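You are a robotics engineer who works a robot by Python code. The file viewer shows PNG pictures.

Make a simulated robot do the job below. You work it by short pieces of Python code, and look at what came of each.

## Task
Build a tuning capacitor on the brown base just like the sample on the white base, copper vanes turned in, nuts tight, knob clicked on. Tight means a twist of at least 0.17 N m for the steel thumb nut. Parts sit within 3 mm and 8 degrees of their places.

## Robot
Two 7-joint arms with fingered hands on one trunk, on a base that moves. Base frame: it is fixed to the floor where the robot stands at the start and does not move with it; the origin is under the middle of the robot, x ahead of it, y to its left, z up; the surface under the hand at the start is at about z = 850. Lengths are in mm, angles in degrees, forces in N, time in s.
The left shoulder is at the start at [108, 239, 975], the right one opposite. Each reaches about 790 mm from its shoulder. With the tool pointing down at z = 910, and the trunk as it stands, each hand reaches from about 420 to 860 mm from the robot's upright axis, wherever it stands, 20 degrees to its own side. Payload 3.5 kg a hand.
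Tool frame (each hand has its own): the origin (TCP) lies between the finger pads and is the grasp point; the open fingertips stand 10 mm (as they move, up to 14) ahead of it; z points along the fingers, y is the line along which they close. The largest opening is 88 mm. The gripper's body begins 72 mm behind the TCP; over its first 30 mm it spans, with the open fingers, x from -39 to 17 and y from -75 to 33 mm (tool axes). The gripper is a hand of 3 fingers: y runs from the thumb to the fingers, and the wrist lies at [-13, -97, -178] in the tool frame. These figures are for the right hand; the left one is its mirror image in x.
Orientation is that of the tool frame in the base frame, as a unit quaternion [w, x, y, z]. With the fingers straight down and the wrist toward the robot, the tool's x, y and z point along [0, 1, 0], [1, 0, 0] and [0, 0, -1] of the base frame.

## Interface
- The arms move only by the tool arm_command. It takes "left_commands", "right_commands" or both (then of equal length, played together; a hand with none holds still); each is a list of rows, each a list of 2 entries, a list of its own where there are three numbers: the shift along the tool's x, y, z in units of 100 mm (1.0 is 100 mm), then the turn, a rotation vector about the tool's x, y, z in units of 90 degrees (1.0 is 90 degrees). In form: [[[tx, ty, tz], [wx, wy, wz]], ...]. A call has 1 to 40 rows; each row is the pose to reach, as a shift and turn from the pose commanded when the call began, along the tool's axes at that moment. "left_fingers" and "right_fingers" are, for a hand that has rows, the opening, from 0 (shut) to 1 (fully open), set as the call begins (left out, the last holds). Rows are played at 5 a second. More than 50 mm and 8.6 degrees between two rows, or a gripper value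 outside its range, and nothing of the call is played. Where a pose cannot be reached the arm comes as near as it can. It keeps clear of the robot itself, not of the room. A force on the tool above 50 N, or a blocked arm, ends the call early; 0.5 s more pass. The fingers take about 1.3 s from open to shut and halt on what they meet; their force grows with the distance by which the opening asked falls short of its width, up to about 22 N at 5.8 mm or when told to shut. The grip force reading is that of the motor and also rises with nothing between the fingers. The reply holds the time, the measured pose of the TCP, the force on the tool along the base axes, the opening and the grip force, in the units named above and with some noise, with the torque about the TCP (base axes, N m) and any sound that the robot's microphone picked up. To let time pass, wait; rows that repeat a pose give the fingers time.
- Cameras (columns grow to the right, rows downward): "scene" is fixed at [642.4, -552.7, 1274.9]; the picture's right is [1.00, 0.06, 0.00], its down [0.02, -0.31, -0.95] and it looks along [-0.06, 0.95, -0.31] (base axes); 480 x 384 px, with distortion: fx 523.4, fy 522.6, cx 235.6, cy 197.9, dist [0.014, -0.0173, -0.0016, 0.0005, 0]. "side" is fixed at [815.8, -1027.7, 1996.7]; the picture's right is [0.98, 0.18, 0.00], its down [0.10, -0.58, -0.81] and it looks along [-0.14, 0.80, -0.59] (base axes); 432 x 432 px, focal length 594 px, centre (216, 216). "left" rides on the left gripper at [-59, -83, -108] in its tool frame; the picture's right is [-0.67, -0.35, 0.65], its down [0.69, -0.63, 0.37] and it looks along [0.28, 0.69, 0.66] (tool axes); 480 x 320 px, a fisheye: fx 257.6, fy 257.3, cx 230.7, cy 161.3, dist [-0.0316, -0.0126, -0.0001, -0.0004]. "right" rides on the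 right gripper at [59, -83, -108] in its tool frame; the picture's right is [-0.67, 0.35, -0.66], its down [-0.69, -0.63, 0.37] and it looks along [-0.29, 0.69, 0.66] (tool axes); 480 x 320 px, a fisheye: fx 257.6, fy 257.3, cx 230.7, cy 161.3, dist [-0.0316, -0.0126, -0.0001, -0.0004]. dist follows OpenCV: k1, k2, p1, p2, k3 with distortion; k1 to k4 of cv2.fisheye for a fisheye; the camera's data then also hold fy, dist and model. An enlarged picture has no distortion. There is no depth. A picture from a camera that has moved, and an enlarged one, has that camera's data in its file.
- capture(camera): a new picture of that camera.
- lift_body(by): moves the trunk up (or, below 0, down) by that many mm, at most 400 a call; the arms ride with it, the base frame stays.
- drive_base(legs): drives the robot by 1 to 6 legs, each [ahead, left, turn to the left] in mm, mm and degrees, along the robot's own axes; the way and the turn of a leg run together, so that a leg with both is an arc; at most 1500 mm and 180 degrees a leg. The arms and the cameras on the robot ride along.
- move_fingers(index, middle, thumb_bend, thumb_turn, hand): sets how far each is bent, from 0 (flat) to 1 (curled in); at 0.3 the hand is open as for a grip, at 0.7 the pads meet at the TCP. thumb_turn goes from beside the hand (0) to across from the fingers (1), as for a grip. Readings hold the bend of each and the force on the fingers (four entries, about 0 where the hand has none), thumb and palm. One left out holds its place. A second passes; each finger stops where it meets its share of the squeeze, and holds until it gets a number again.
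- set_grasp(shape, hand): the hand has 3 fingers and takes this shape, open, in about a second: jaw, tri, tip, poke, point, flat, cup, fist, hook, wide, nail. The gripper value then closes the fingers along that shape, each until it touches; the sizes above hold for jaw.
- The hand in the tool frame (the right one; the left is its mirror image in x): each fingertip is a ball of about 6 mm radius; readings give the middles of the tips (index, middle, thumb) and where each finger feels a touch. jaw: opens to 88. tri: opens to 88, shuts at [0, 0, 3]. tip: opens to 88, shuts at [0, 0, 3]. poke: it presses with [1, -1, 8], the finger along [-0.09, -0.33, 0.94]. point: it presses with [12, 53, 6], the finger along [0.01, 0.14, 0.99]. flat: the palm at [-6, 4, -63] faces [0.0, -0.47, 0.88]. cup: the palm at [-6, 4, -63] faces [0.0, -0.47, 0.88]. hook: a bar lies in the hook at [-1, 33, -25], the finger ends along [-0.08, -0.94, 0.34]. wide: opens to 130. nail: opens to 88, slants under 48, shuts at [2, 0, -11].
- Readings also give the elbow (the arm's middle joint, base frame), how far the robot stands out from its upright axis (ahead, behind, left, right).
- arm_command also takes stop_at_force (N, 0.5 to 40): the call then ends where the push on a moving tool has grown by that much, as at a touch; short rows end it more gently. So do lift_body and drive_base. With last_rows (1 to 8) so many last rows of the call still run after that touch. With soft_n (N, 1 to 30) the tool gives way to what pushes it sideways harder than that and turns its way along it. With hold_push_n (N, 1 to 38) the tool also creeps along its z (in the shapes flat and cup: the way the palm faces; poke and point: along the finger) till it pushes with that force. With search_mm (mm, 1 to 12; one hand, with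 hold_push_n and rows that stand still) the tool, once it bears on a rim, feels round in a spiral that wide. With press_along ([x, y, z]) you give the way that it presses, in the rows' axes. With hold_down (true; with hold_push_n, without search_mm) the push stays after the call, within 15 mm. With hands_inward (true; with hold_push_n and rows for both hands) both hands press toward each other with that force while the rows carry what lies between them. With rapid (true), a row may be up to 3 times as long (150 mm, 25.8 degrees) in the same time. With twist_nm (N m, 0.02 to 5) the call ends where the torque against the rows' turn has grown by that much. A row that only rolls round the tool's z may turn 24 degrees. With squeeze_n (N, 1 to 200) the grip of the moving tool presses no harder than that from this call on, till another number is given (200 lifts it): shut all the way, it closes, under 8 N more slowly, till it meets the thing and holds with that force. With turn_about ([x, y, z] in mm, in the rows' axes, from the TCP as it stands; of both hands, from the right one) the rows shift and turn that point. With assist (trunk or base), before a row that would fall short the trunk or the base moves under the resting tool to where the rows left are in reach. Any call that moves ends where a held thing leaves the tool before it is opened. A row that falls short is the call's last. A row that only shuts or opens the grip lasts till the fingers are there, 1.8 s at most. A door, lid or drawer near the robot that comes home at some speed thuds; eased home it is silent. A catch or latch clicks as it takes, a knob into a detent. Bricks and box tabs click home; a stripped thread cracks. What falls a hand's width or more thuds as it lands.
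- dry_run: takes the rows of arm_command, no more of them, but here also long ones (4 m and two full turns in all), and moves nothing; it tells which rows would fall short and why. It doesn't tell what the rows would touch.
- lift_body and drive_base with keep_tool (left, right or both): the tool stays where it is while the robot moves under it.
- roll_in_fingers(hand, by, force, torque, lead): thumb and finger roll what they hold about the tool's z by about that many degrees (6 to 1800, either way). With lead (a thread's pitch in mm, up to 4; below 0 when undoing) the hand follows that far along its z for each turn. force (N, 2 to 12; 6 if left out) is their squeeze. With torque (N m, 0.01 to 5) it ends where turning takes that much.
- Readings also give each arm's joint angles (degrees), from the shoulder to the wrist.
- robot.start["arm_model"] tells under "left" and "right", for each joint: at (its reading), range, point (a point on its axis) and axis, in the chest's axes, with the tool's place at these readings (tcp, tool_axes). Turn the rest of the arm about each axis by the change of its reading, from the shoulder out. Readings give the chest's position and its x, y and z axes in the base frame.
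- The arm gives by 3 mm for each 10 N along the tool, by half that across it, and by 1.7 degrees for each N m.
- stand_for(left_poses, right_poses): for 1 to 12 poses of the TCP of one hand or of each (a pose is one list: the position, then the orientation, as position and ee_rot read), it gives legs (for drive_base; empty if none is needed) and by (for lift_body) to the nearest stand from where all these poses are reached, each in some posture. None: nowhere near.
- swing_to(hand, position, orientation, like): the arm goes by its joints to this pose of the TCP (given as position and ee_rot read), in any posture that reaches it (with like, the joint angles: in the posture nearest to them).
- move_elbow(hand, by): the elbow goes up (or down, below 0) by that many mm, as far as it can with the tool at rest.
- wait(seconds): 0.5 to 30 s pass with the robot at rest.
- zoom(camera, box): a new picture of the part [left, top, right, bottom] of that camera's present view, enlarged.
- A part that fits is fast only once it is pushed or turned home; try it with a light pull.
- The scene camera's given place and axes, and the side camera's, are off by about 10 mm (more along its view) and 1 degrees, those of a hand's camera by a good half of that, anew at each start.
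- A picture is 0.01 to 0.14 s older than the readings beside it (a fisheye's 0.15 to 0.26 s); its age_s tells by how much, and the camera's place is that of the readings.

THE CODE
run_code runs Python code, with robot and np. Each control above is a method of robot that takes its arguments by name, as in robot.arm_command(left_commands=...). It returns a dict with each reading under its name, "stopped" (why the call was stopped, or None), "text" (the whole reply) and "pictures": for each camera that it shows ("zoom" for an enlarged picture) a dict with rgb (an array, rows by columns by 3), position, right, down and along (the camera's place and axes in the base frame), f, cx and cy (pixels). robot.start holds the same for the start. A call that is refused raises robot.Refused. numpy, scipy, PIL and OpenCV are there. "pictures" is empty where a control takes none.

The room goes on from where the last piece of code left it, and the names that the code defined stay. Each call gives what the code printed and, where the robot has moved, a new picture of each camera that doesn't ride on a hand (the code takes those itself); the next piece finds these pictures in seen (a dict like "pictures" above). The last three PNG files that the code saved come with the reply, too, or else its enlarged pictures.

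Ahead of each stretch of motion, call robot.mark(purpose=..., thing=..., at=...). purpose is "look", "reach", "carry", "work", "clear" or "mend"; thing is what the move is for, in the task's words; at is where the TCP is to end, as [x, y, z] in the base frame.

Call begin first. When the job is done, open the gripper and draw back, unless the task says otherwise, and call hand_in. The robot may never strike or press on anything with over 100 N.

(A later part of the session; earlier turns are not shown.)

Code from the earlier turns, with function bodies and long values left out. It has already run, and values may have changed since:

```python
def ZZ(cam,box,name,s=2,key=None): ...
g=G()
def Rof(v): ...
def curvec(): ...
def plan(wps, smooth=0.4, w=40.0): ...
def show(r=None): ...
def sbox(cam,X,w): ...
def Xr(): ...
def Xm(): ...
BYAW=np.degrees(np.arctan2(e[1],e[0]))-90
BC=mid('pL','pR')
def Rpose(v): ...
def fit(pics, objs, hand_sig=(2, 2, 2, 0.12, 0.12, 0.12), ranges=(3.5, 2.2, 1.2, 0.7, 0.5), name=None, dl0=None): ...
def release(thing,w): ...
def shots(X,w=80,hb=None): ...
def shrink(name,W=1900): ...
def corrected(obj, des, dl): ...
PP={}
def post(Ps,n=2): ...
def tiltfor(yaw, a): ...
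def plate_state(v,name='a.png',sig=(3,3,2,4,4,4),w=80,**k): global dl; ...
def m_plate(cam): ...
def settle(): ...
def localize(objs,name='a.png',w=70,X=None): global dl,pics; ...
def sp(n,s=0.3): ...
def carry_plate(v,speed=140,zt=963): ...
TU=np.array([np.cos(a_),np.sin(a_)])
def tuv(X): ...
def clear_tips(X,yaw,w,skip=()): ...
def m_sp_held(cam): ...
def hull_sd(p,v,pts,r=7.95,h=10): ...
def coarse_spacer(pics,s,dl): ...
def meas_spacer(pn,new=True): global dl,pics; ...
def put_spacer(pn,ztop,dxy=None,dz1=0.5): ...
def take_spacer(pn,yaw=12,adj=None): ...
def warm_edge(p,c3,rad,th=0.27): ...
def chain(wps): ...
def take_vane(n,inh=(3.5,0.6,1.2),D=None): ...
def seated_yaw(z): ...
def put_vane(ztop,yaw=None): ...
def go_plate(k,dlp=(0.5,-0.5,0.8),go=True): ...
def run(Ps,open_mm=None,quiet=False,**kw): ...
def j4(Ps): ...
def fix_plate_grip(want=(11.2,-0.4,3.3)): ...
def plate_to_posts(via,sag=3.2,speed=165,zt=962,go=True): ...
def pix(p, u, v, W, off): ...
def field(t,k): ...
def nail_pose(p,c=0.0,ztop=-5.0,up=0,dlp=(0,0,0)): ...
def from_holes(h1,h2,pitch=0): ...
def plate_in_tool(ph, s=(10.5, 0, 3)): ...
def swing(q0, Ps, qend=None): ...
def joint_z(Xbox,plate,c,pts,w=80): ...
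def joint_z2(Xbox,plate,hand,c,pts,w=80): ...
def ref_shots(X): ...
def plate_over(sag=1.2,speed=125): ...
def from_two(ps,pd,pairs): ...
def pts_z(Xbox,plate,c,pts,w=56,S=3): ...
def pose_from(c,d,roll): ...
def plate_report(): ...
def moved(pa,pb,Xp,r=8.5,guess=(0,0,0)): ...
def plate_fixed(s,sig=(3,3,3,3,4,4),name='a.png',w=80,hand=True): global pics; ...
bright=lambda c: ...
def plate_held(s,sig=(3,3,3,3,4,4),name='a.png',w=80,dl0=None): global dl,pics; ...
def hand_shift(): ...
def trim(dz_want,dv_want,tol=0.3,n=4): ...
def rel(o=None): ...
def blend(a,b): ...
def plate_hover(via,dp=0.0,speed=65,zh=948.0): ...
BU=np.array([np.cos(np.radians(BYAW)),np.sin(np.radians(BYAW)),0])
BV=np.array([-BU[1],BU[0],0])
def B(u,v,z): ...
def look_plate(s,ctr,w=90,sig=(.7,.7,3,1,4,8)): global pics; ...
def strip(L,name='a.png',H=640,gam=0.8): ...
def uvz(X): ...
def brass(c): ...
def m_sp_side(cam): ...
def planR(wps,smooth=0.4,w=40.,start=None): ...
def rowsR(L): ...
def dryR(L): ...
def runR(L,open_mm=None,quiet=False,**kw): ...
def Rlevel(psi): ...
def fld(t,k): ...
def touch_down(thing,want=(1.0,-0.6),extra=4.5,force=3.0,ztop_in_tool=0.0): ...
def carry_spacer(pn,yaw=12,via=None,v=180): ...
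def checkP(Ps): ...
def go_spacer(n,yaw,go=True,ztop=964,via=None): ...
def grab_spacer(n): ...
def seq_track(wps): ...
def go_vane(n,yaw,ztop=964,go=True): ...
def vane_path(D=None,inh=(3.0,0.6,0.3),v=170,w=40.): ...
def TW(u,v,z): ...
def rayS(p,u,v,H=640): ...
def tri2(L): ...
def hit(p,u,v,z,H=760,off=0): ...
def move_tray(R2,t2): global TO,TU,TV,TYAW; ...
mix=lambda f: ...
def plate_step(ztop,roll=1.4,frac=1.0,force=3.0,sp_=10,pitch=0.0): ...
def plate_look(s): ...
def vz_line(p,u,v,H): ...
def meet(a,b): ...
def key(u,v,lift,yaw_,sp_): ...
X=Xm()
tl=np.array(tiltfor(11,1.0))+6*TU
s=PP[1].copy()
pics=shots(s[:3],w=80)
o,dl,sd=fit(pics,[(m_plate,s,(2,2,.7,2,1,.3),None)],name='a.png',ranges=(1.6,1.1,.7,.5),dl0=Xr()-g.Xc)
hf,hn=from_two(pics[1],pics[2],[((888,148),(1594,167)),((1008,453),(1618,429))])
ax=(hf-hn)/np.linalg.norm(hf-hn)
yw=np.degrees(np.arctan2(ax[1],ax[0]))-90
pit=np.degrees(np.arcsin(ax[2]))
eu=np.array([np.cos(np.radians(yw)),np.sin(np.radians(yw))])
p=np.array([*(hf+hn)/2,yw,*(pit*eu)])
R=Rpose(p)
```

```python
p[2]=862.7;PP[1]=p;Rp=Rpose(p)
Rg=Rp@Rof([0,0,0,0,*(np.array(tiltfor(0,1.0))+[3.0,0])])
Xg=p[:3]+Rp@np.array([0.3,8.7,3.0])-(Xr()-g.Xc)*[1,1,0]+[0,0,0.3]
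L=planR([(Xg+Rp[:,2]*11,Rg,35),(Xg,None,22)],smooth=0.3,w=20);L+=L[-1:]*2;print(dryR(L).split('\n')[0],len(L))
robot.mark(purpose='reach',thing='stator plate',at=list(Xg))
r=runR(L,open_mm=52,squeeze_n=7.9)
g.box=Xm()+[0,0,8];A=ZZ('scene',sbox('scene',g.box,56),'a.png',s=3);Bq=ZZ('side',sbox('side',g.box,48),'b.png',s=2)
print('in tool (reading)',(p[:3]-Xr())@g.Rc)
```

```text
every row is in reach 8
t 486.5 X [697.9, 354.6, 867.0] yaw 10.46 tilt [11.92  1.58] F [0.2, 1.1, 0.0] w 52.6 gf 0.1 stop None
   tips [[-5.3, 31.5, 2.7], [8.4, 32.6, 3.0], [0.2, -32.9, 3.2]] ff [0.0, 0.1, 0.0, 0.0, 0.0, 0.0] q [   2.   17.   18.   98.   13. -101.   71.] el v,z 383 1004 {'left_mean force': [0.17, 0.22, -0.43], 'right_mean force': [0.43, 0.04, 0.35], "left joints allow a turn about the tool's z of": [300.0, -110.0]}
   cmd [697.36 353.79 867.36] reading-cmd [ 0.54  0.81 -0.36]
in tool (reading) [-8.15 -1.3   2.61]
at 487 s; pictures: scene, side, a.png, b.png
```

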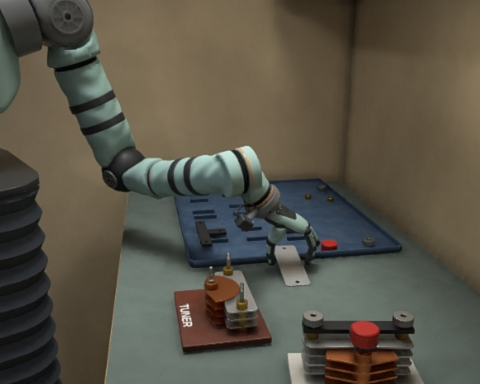

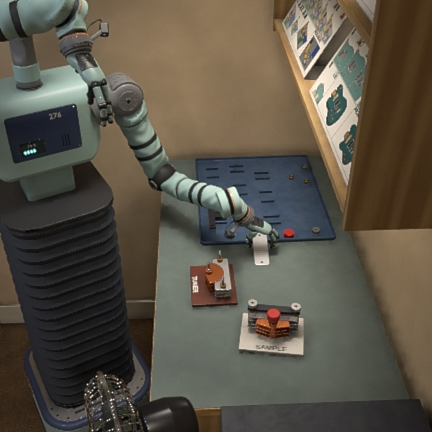

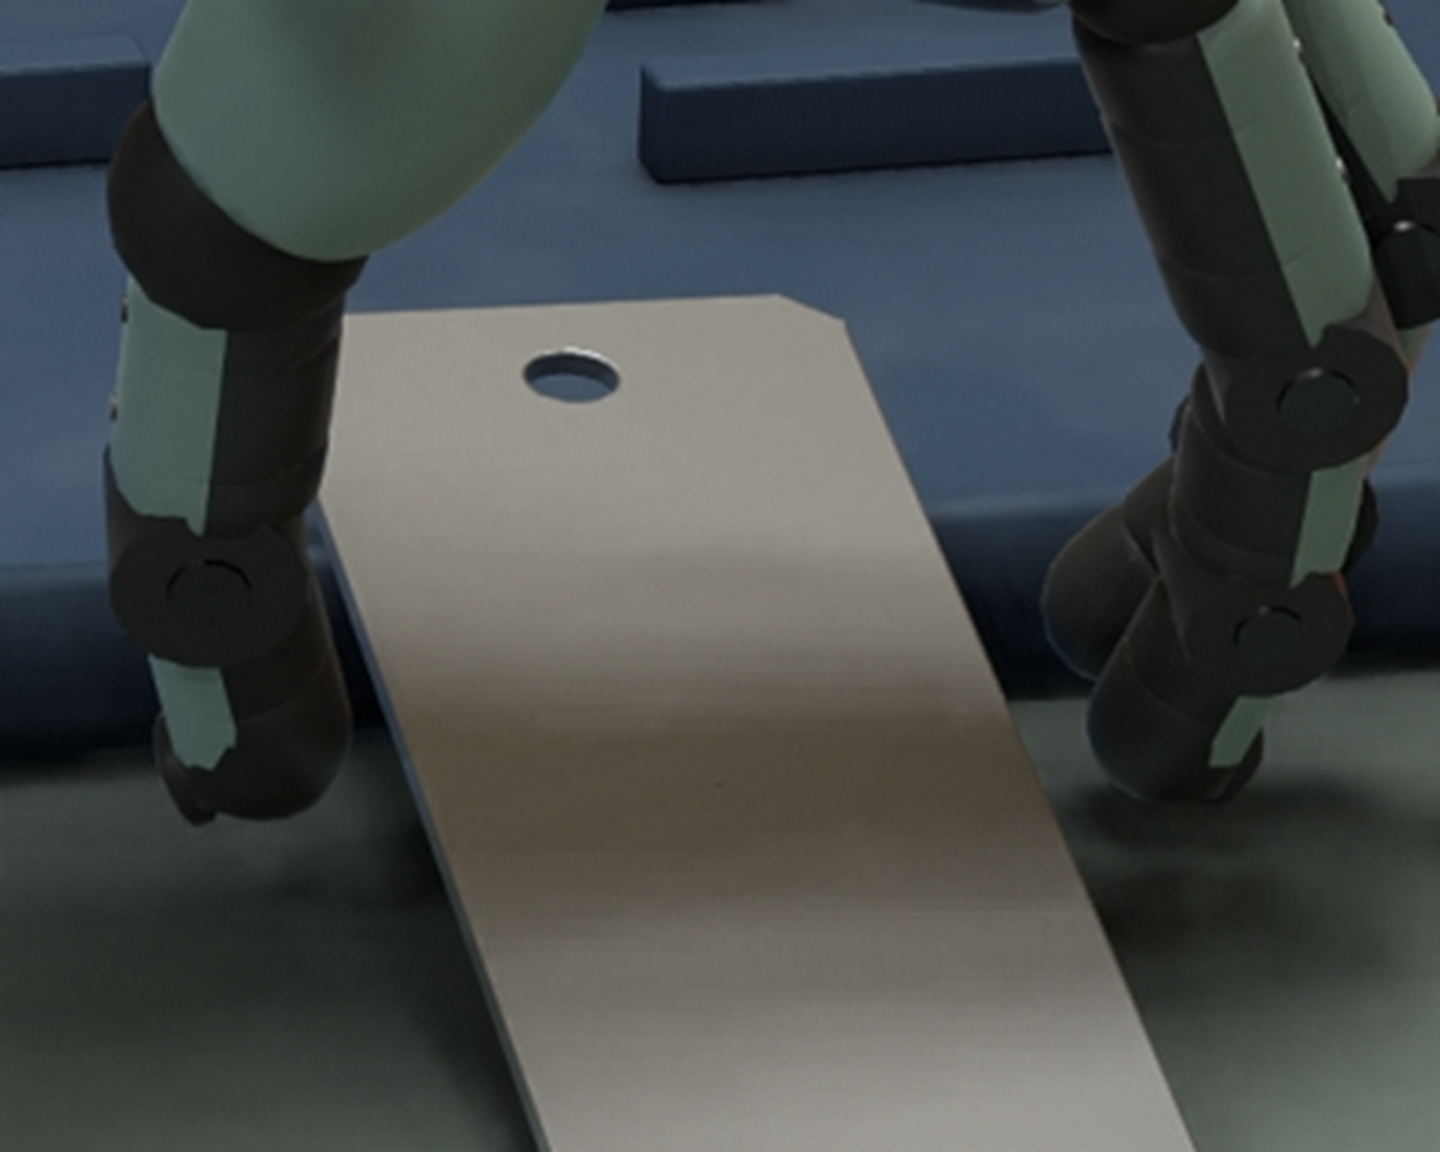

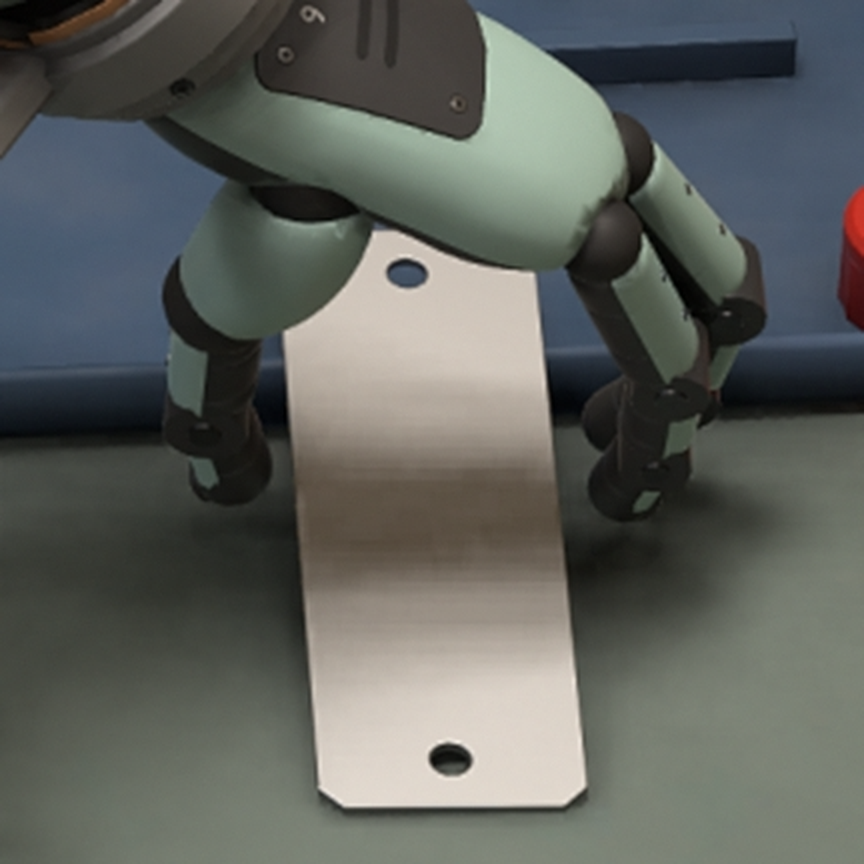

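```python
Xh,e=tri2([rayS(A,572,375,H=1152),rayS(Bq,407,273,H=864)]);print('far hole in plate frame',((Xh-p[:3])@Rp).round(2),e)
for nm,a,b in [('thumbDIP',(208,596),(200,432)),('idxPIP',(1317,402),(668,402)),('idxDIP',(1268,638),(655,473))]:
    X,e=tri2([rayS(A,*a,H=1152),rayS(Bq,*b,H=864)]);print(nm,((X-p[:3])@Rp).round(1),e)
    if nm=='thumbDIP': JT=X
    if nm=='idxPIP': JI=X
for c_ in (-8.2,-7.5): print(c_,pts_z(g.box,p,c_,[(208,596,-7),(1317,402,-12),(1268,638,-11.5)]))
```

```text
far hole in plate frame [-0.12 52.92  0.42] [0.01, 0.01]
thumbDIP [-38.3   2.7  16.6] [0.42, 0.42]
idxPIP [37.  -7.8 34.5] [0.1, 0.1]
idxDIP [36.6 -3.6 12.3] [0.03, 0.03]
-8.2 [(-38.2, 17.41), (38.4, 31.83), (36.8, 12.06)]
-7.5 [(-38.4, 17.88), (38.1, 32.29), (36.6, 12.54)]
at 487 s; pictures: 1279_zoom.png, 1280_zoom.png
```

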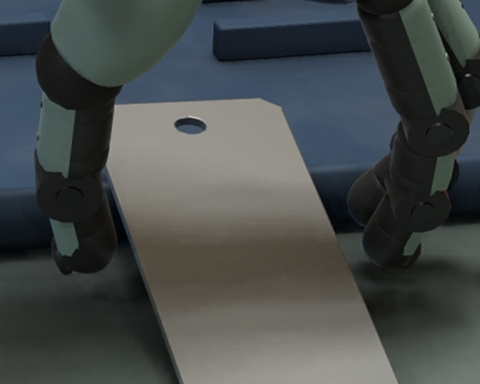

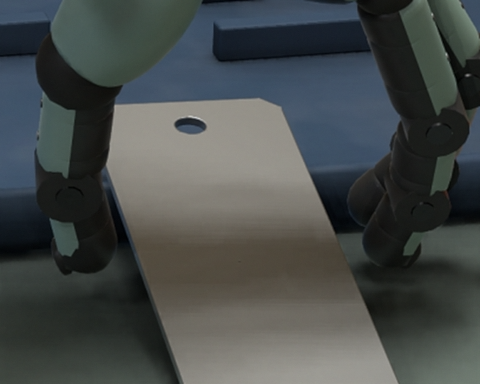

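```python
for nm,a,b in [('thumb',(277,743),(237,471)),('index',(1162,730),(623,485)),('middle',(1116,608),(618,417))]:
    X,e=tri2([rayS(A,*a,H=1152),rayS(Bq,*b,H=864)]);print(nm,((X-p[:3])@Rp).round(1),e)
bx=np.array([621.78,486.2,877.8]);A4=ZZ('scene',sbox('scene',bx,56),None);B4=ZZ('side',sbox('side',bx,48),None);p4=np.array([623.28,477.15,866.8,8.96,0,0])
for nm,a,b in [('thumb',(335,766),(258,490)),('index',(1112,745),(616,492)),('middle',(1084,662),(612,440))]:
    X,e=tri2([rayS(A4,*a,H=1152),rayS(B4,*b,H=864)]);print('P4 before trim',nm,((X-p4[:3])@Rpose(p4)).round(1),e)
strip([ZZ('side',sbox('side',p[:3]+Rp@[-30,9,0],20),None),ZZ('side',sbox('side',p[:3]+Rp@[30,9,0],20),None)],'a.png',H=600,gam=0.6)
```

```text
thumb [-31.2   9.   -0.4] [0.36, 0.36]
index [33.   6.6 -2.1] [0.1, 0.1]
middle [33.3 21.2 -1.4] [0.11, 0.11]
P4 before trim thumb [-31.4   5.7  -1. ] [0.14, 0.14]
P4 before trim index [32.1  8.5 -2.8] [0.06, 0.06]
P4 before trim middle [31.7 20.9 -0.4] [0.08, 0.08]
at 487 s; pictures: a.png
```

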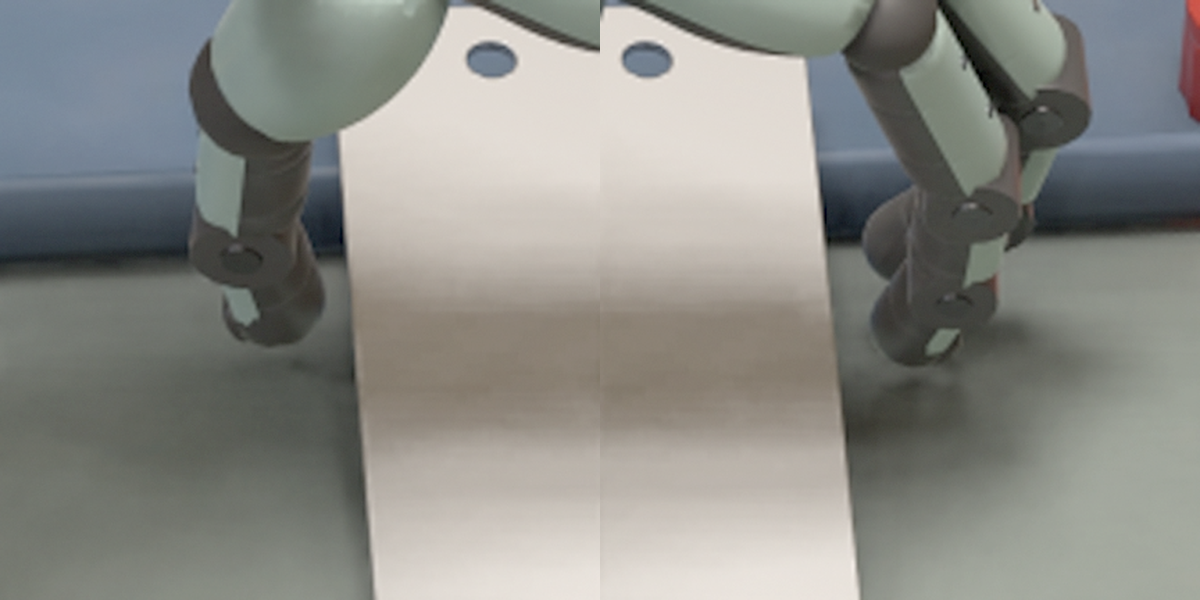

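```python
robot.mark(purpose='reach',thing='stator plate',at=list(Xm()))
r=runR([(Xm(),g.Rc)]*7,open_mm=35.5,squeeze_n=7.9)
pics=shots(p[:3],w=80);o,dl,sd=fit(pics,[(m_plate,p,(1.5,1.5,1,2,2,2),None)],name='a.png',ranges=(1.4,1.0,.7,.5),dl0=Xr()-g.Xc);shrink('a.png');g.ob=o[0];print(o[0]-p,g.fitinfo,(g.ob[:3]-g.Xc-dl[:3])@g.Rc);rel()
```

```text
t 488.7 X [698.4, 355.2, 868.3] yaw 10.28 tilt [11.93  1.4 ] F [0.8, 0.5, 2.7] w 38.8 gf 7.8 stop None
   tips [[-5.3, 24.7, 2.8], [8.9, 25.1, 2.5], [-1.1, -26.8, 3.0]] ff [4.3, 2.3, 0.0, 0.1, 6.8, 0.0] q [   2.   17.   18.   99.   13. -101.   71.] el v,z 383 1004 {'left_mean force': [0.12, 0.02, 1.28], 'left_touch': [[-5.0, 21.9, 5.2], [9.3, 20.8, 6.6], [0.4, -21.3, 3.4]], 'right_mean force': [0.2, 0.23, -0.02], "left joints allow a turn about the tool's z of": [300.0, -110.0]}
   cmd [697.36 353.79 867.36] reading-cmd [1.04 1.41 0.94]
[ 0.3  -0.42  0.57 -0.17 -1.03  1.42] [('left', 0, 76, 91), ('scene', 0, 89, 111), ('side', 0, 106, 117)] [-9.34 -1.48  3.6 ]
   yaw,pitch,roll in hand [0.25 3.75 2.56]
at 489 s; pictures: scene, side, a.png
```

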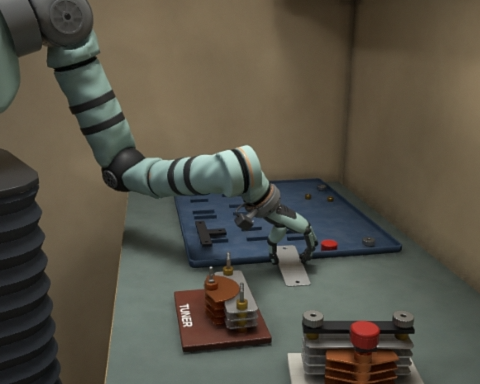

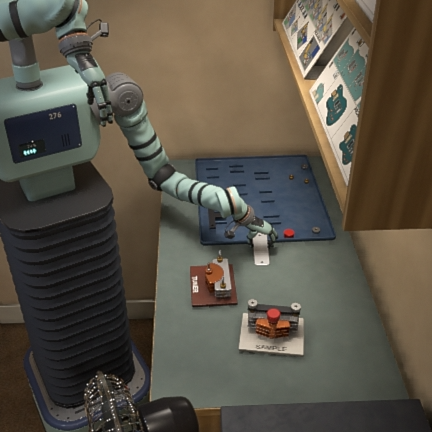

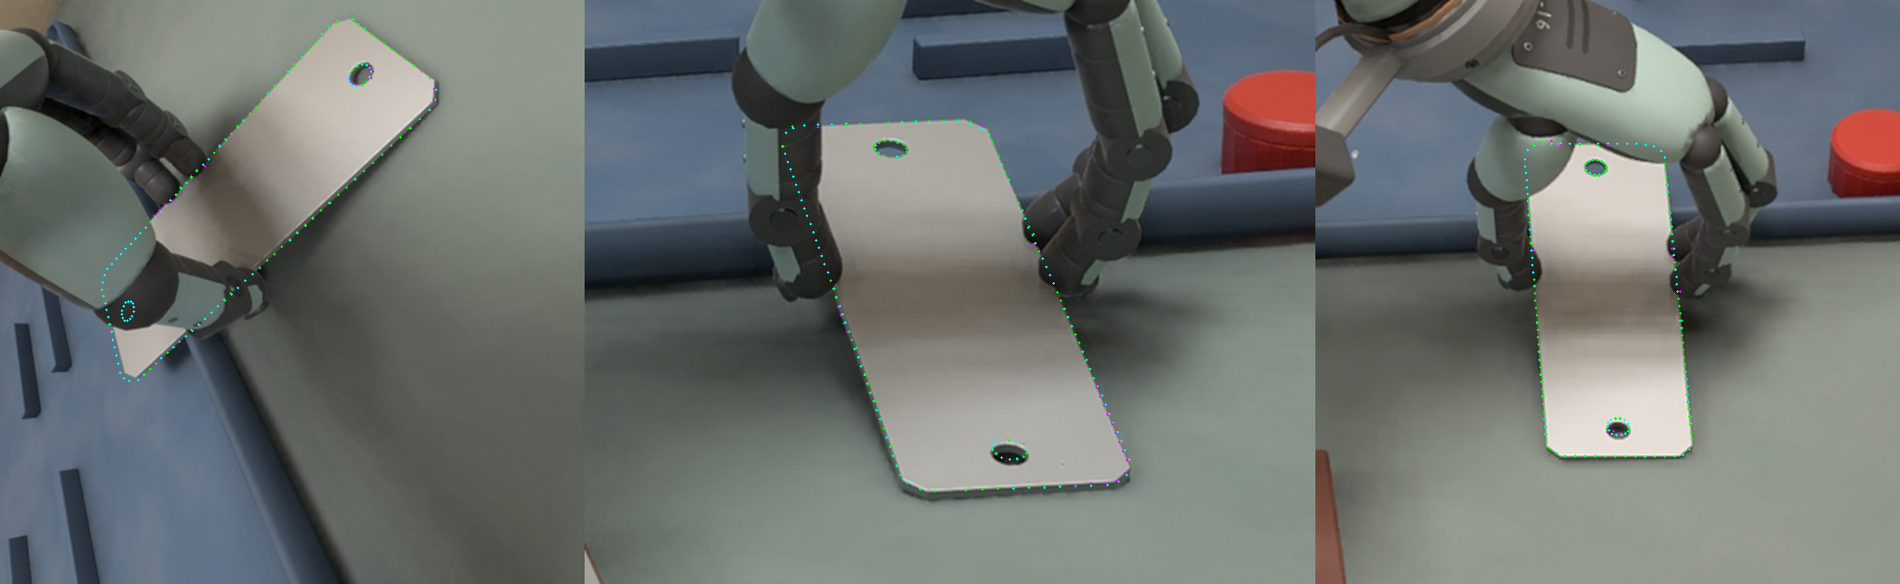

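```python
robot.mark(purpose='mend',thing='stator plate',at=list(Xm()))
r=runR([(Xm(),g.Rc)]*2,open_mm=52,quiet=True)
g.X0=Xm();RB,R0=ref_shots(g.X0)
A0,B0=A,Bq;A=ZZ('scene',sbox('scene',g.box,56),None);Bq=ZZ('side',sbox('side',g.box,48),None)
print('now vs before: thumb',moved([A0,B0],[A,Bq],JT,7)@Rp,'index',moved([A0,B0],[A,Bq],JI,6.5)@Rp)
Rg2=Rp@Rof([0,0,0,0,*(np.array(tiltfor(0,-0.2))+[2.0,0])])
X=Xm()+Rp@np.array([-0.5,-0.3,-1.2])
r=runR([(X,Rg2)]*3)
A=ZZ('scene',sbox('scene',g.box,56),'a.png',s=3);Bq=ZZ('side',sbox('side',g.box,48),None)
print('after vs before: thumb',moved([A0,B0],[A,Bq],JT,7,(0,0,-.7))@Rp,'index',moved([A0,B0],[A,Bq],JI,6.5,(0,0,-1.8))@Rp)
Xh,e=tri2([rayS(A,572,375,H=1152),rayS(Bq,407,273,H=864)]);print('plate',moved([A0,B0],[A,Bq],Xh,5)@Rp)
```

```text
now vs before: thumb [0.21 0.03 0.02] index [-0.1  -0.16  0.04]
t 490.9 X [697.5, 354.7, 864.6] yaw 10.41 tilt [10.92  1.81] F [0.5, 0.4, -0.2] w 53.1 gf 0.0 stop None
   tips [[-5.2, 32.4, 2.2], [9.3, 32.0, 3.0], [-0.8, -33.2, 2.9]] ff [0.0, 0.1, 0.1, 0.2, 0.0, 0.1] q [   2.   16.   19.   98.   14. -100.   71.] el v,z 384 1001 {'left_mean force': [-0.34, -0.14, -0.5], 'right_mean force': [0.33, 0.23, 0.1], "left joints allow a turn about the tool's z of": [190.0, -110.0]}
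   cmd [696.89 353.59 866.13] reading-cmd [ 0.61  1.11 -1.53]
after vs before: thumb [-0.28  0.3  -1.31] index [-0.38 -0.07 -1.88]
plate [ 0.41 -0.16  0.  ]
at 491 s; pictures: scene, side, a.png
```

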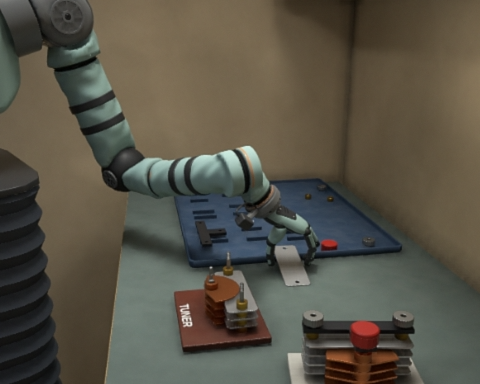

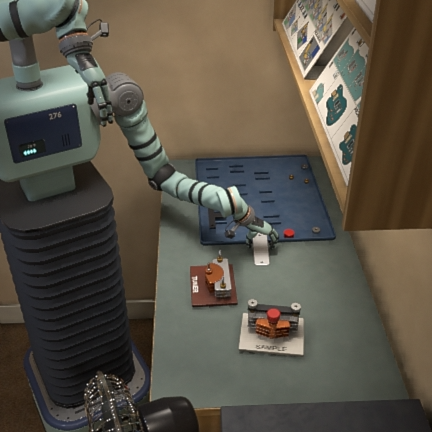

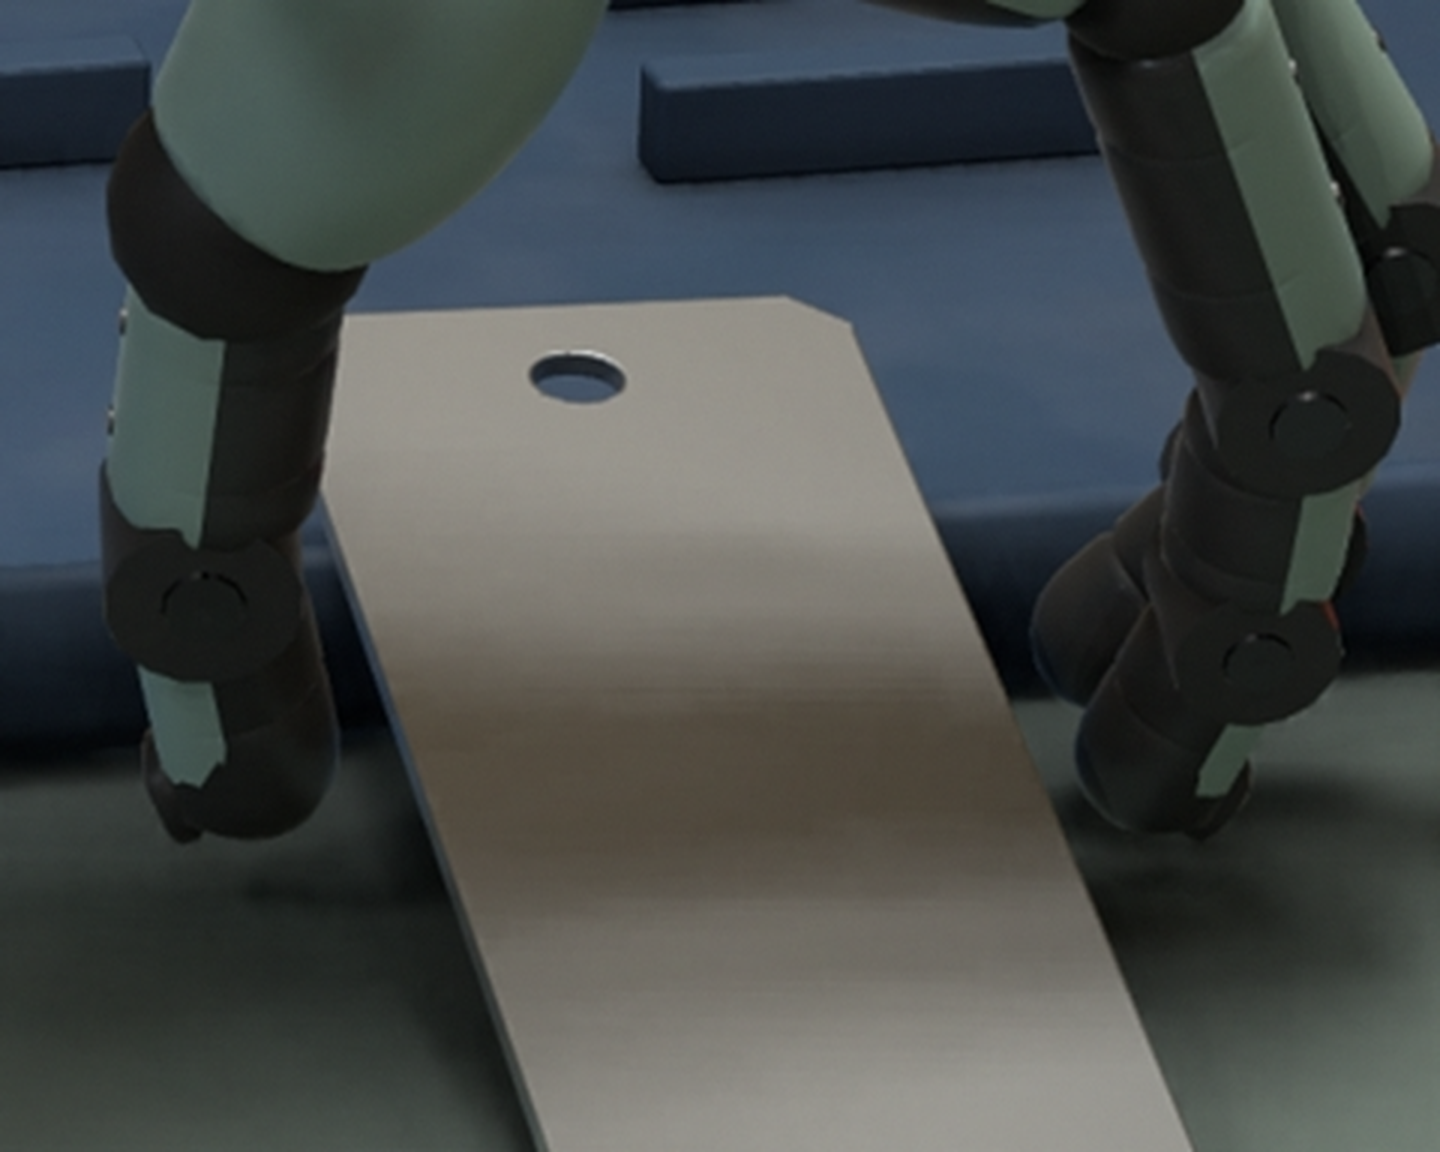

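```python
robot.mark(purpose='reach',thing='stator plate',at=list(Xm()))
r=runR([(Xm(),g.Rc)]*7,open_mm=35.5,squeeze_n=7.9)
A1=ZZ('scene',sbox('scene',g.box,56),'a.png',s=3);B1=ZZ('side',sbox('side',g.box,48),None)
print('plate far hole moved',moved([A,Bq],[A1,B1],Xh,5)@Rp)
settle();show()
```

```text
t 493.3 X [697.5, 354.6, 864.4] yaw 10.43 tilt [10.9   1.97] F [0.4, -0.9, 0.1] w 38.8 gf 8.0 stop None
   tips [[-6.3, 24.8, 2.6], [9.2, 25.5, 3.2], [-0.6, -27.8, 2.1]] ff [4.8, 2.8, 0.0, 0.0, 7.5, 0.1] q [   2.   16.   19.   98.   14. -100.   71.] el v,z 384 1001 {'left_mean force': [-0.07, -0.05, -0.02], 'left_touch': [[-5.0, 20.9, 2.8], [8.7, 20.3, 2.4], [0.4, -23.9, 2.6]], 'right_mean force': [0.24, -0.05, 0.01], "left joints allow a turn about the tool's z of": [190.0, -110.0]}
   cmd [696.89 353.59 866.13] reading-cmd [ 0.61  1.01 -1.73]
plate far hole moved [-2.09 -0.06  0.54]
t 493.8 X [697.5, 354.6, 864.5] yaw 10.41 tilt [10.92  1.81] F [1.0, -0.2, -0.8] w 38.8 gf 7.8 stop None
   tips [[-6.3, 24.8, 2.6], [9.2, 25.5, 3.2], [-0.6, -27.8, 2.1]] ff [4.8, 2.7, 0.1, 0.1, 7.5, 0.0] q [   2.   16.   19.   98.   14. -100.   71.] el v,z 384 1001 {'left_mean force': [0.05, 0.02, 0.41], 'left_touch': [[-4.3, 20.6, 2.9], [9.6, 20.2, 2.4], [-1.1, -23.8, 2.3]], 'right_mean force': [0.21, -0.05, -0.1]}
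at 494 s; pictures: scene, side, a.png
```

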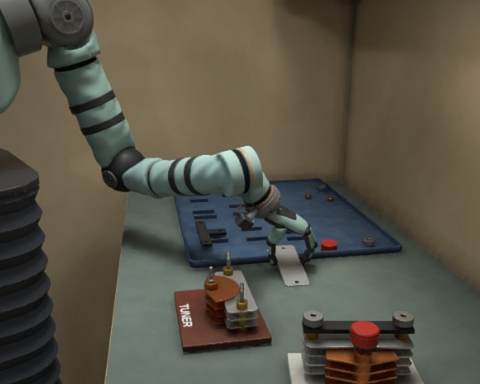

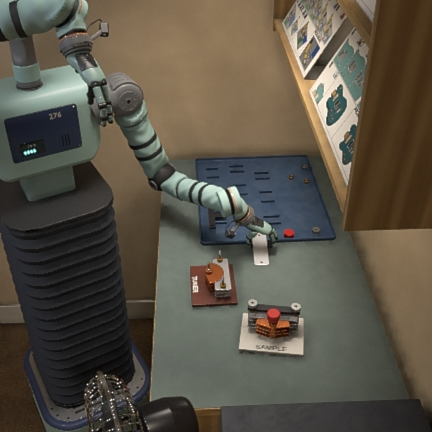

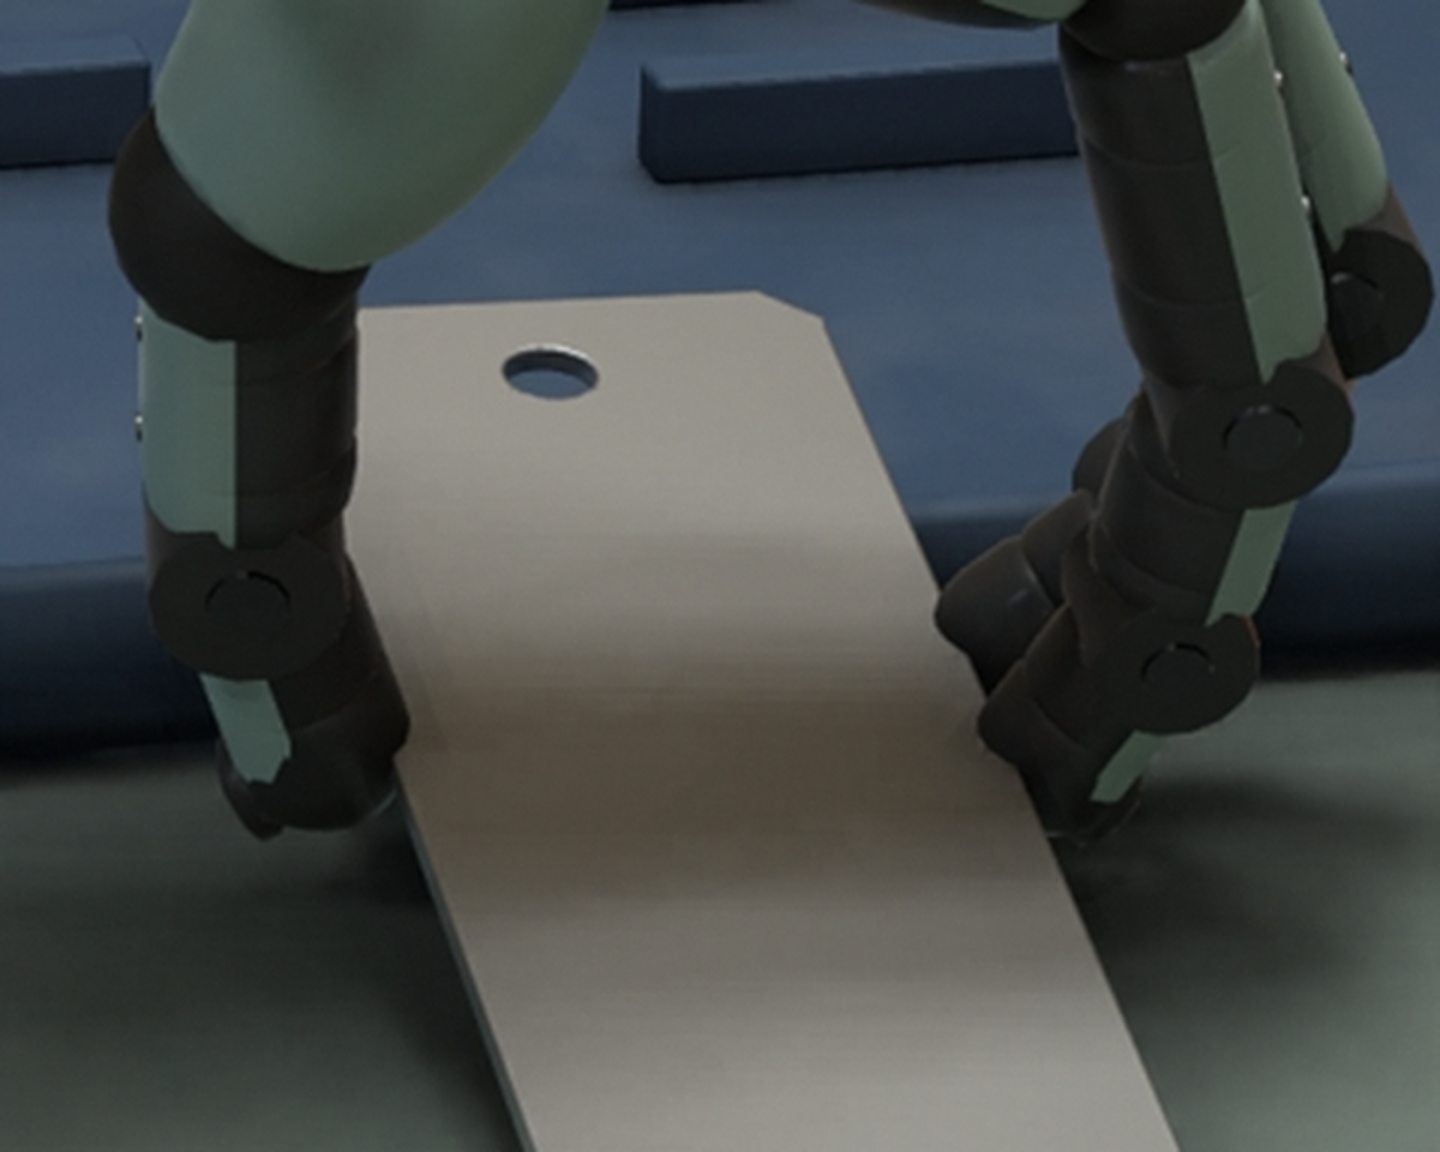

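```python
X=Xm();robot.mark(purpose='carry',thing='stator plate',at=[X[0],X[1],X[2]+10])
L=planR([(X+[0,0,10],None,22)],smooth=0.3);L+=L[-1:]*2
r=runR(L)
s=p.copy();s[2]+=10;s[0]-=1;s[4]+=1
g.ob=plate_state(s,sig=(1.5,1.5,2,2,4,4));rel();R=Rpose(g.ob);print('pitch,roll',np.degrees(np.arcsin([R[2,1],-R[2,0]])))
```

```text
t 495.1 X [698.0, 355.4, 875.3] yaw 10.43 tilt [10.9   1.97] F [-0.2, -0.6, -1.1] w 38.7 gf 8.1 stop None
   tips [[-6.3, 24.8, 2.6], [9.2, 25.5, 3.2], [-0.6, -27.8, 2.1]] ff [4.7, 2.7, 0.0, 0.0, 7.6, 0.1] q [   2.   16.   20.  100.   15. -102.   70.] el v,z 381 1000 {'left_mean force': [0.22, 0.21, -0.14], 'left_touch': [[-4.5, 20.9, 3.7], [9.2, 20.1, 2.5], [0.5, -23.6, 2.3]], 'right_mean force': [-0.15, 0.27, 0.44], "left joints allow a turn about the tool's z of": [300.0, -110.0]}
   cmd [696.89 353.59 876.13] reading-cmd [ 1.11  1.81 -0.83]
plate [697.2  345.49 872.96  11.52  10.51   5.07] hand [-1.05  0.72  1.14] [('left', 0, 92, 104), ('scene', 0, 96, 116), ('side', 0, 104, 116)]
   in tool [-9.59 -0.33  2.49]
   yaw,pitch,roll in hand [-0.25 -0.06  2.75]
pitch,roll [11.31  2.85]
at 495 s; pictures: scene, side, a.png
```

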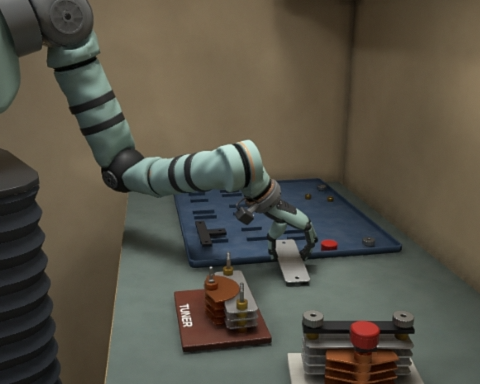

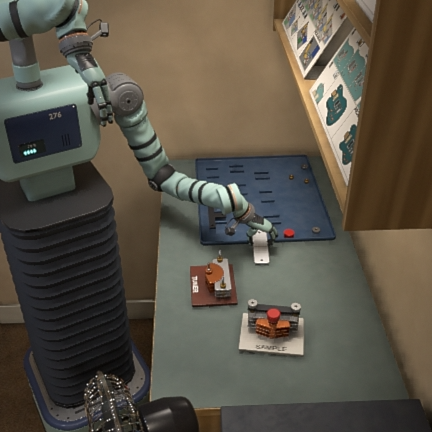

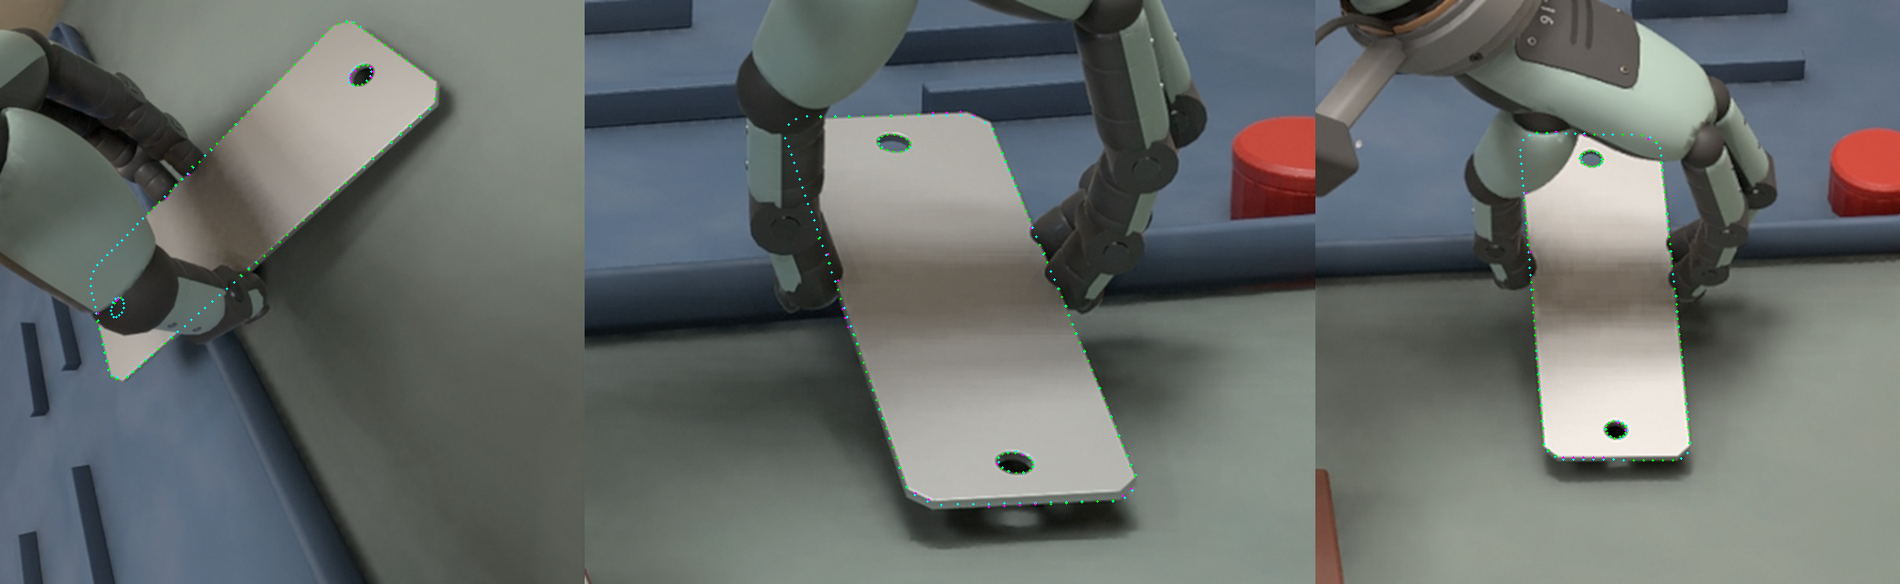

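```python
g.des=np.array([BC[0],BC[1],947.0,BYAW,0,0]);d2=g.des.copy();d2[4:6]=1.6*BV[:2]
g.ob[4:6]+=0.4*BU[:2]
v=corrected(g.ob,d2,dl);v[:3]+=[1.0,0.0,0.5];c=curvec();print(v)
mix=lambda f:c+(v-c)*f
a=B(112,128,898);b=B(52,58,955)
Ps=post(plan([(*a,mix(.2)[3],55,mix(.3)[4:6]),(*b,v[3],60,v[4:6]),(*(v[:3]+BU*8+BV*8+[0,0,4]),v[3],60),(*v[:4],30)],smooth=0.7),2)
assert checkP(Ps) and len(Ps)<=40
robot.mark(purpose='carry',thing='stator plate',at=list(v[:3]))
r=run(Ps)
if not r['stopped']:
    g.zlo=912;plate_look(g.des+[0,0,0,0,*(1.6*BV[:2])]);print('in tool',(g.ob[:3]-g.Xc-dl[:3])@g.Rc,'des-ob',g.des-g.ob)
```

```text
[607.3  184.34 948.78  13.78  -0.16  -1.25]
25 every row is in reach j4 max 113 j6 min -119 j7 max 86 el v max 377 end [  14.   -4.   10.  110.    2. -118.   86.]
t 500.2 X [605.4, 185.5, 948.1] yaw 13.24 tilt [-0.37 -1.02] F [0.7, -0.2, -1.1] w 38.7 gf 8.4 stop None
   tips [[-6.3, 24.8, 2.6], [9.2, 25.5, 3.2], [0.9, -27.5, 1.5]] ff [4.5, 2.9, 0.0, 0.1, 7.4, 0.1] q [  12.    9.   -1.  111.   22. -131.  105.] el v,z 308 1002 {'left_mean force': [0.11, -0.23, -0.67], 'left_touch': [[-5.0, 20.5, 3.7], [9.0, 20.0, 3.1], [0.8, -23.8, 1.7]], 'right_mean force': [-0.1, 0.04, 0.26], "left joints allow a turn about the tool's z of": [340.0, -50.0]}
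   cmd [607.3  184.34 948.78] reading-cmd [-1.9   1.16 -0.68]
thing [606.37 177.06 947.75  13.67  -0.43   1.81] sd [0.04 0.2  0.13 0.06 0.08 0.21] 
base [ 0.   -0.01 -0.02 -0.01  0.    0.  ] hand [-2.81  1.96  1.52] [('left', 0, 90, 102), ('left', 1, 16, 26), ('scene', 0, 84, 115), ('scene', 1, 44, 46), ('side', 0, 99, 129), ('side', 1, 37, 48)]
holes far [ -0.19   1.57 947.76] near [ -0.85   1.57 947.74]
   yaw,pitch,roll in hand [ 0.11 -0.46  3.03]
in tool [-9.4  -0.42  2.62] des-ob [ 0.89 -1.4  -0.75  0.35  0.43 -1.81]
at 500 s; pictures: scene, side, a.png
```

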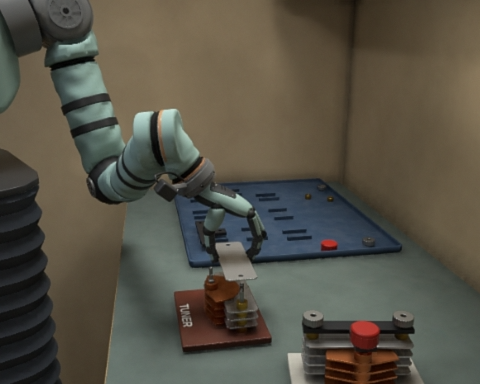

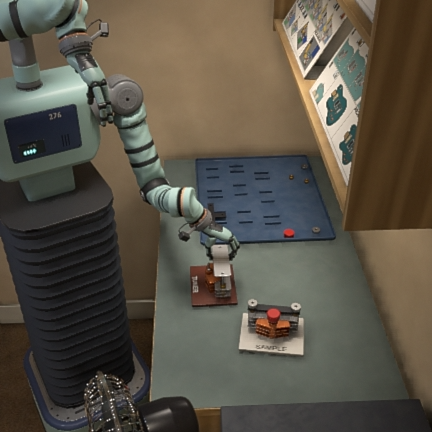

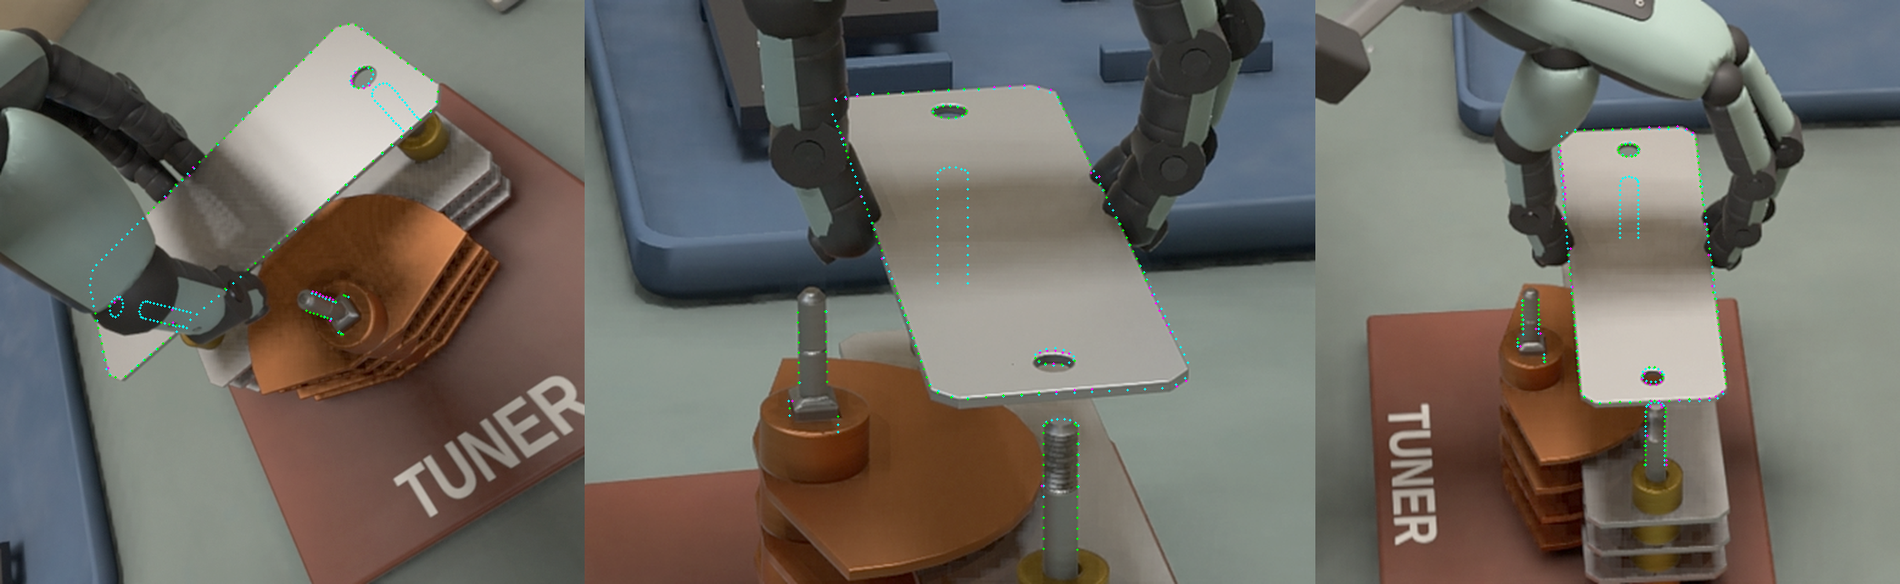

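```python
g.ob[2]-=0.5;g.ob[4:6]+=0.5*BU[:2]
robot.mark(purpose='carry',thing='stator plate',at=[g.Xc[0],g.Xc[1],g.Xc[2]-16])
r=plate_step(939.9,roll=1.4)
```

```text
move [ 0.8  -1.39 -0.08  0.37 -0.37 -0.57] drop 7.347690473229136
t 501.6 X [607.4, 185.4, 940.3] yaw 13.66 tilt [-0.66 -1.96] F [-0.5, -0.8, -1.1] w 38.3 gf 8.0 stop None
   tips [[-5.8, 24.1, 2.7], [9.2, 25.5, 3.2], [0.3, -27.6, 2.8]] ff [4.6, 3.0, 0.0, 0.0, 7.7, 0.0] q [  12.   12.   -3.  110.   23. -130.  108.] el v,z 317 1004 {'left_touch': [[-6.8, 20.6, 2.5], [8.6, 19.9, 3.3], [0.8, -23.8, 3.4]], "left joints allow a turn about the tool's z of": [340.0, -60.0]}
   cmd [608.1  182.95 941.35] reading-cmd [-0.7   2.45 -1.05]
thing [607.11 176.28 940.06  12.79  -0.59   0.73] sd [0.05 0.2  0.13 0.06 0.08 0.22] 
base [-0.   -0.    0.   -0.03 -0.   -0.  ] hand [-2.67  2.74  1.52] [('left', 0, 92, 102), ('left', 1, 17, 30), ('scene', 0, 75, 116), ('scene', 1, 38, 43), ('side', 0, 107, 132), ('side', 1, 40, 48)]
holes far [  1.16   0.62 939.68] near [ -1.15   0.65 940.45]
   yaw,pitch,roll in hand [ 1.36 -0.51  2.5 ]
at 502 s; pictures: scene, side, a.png
```

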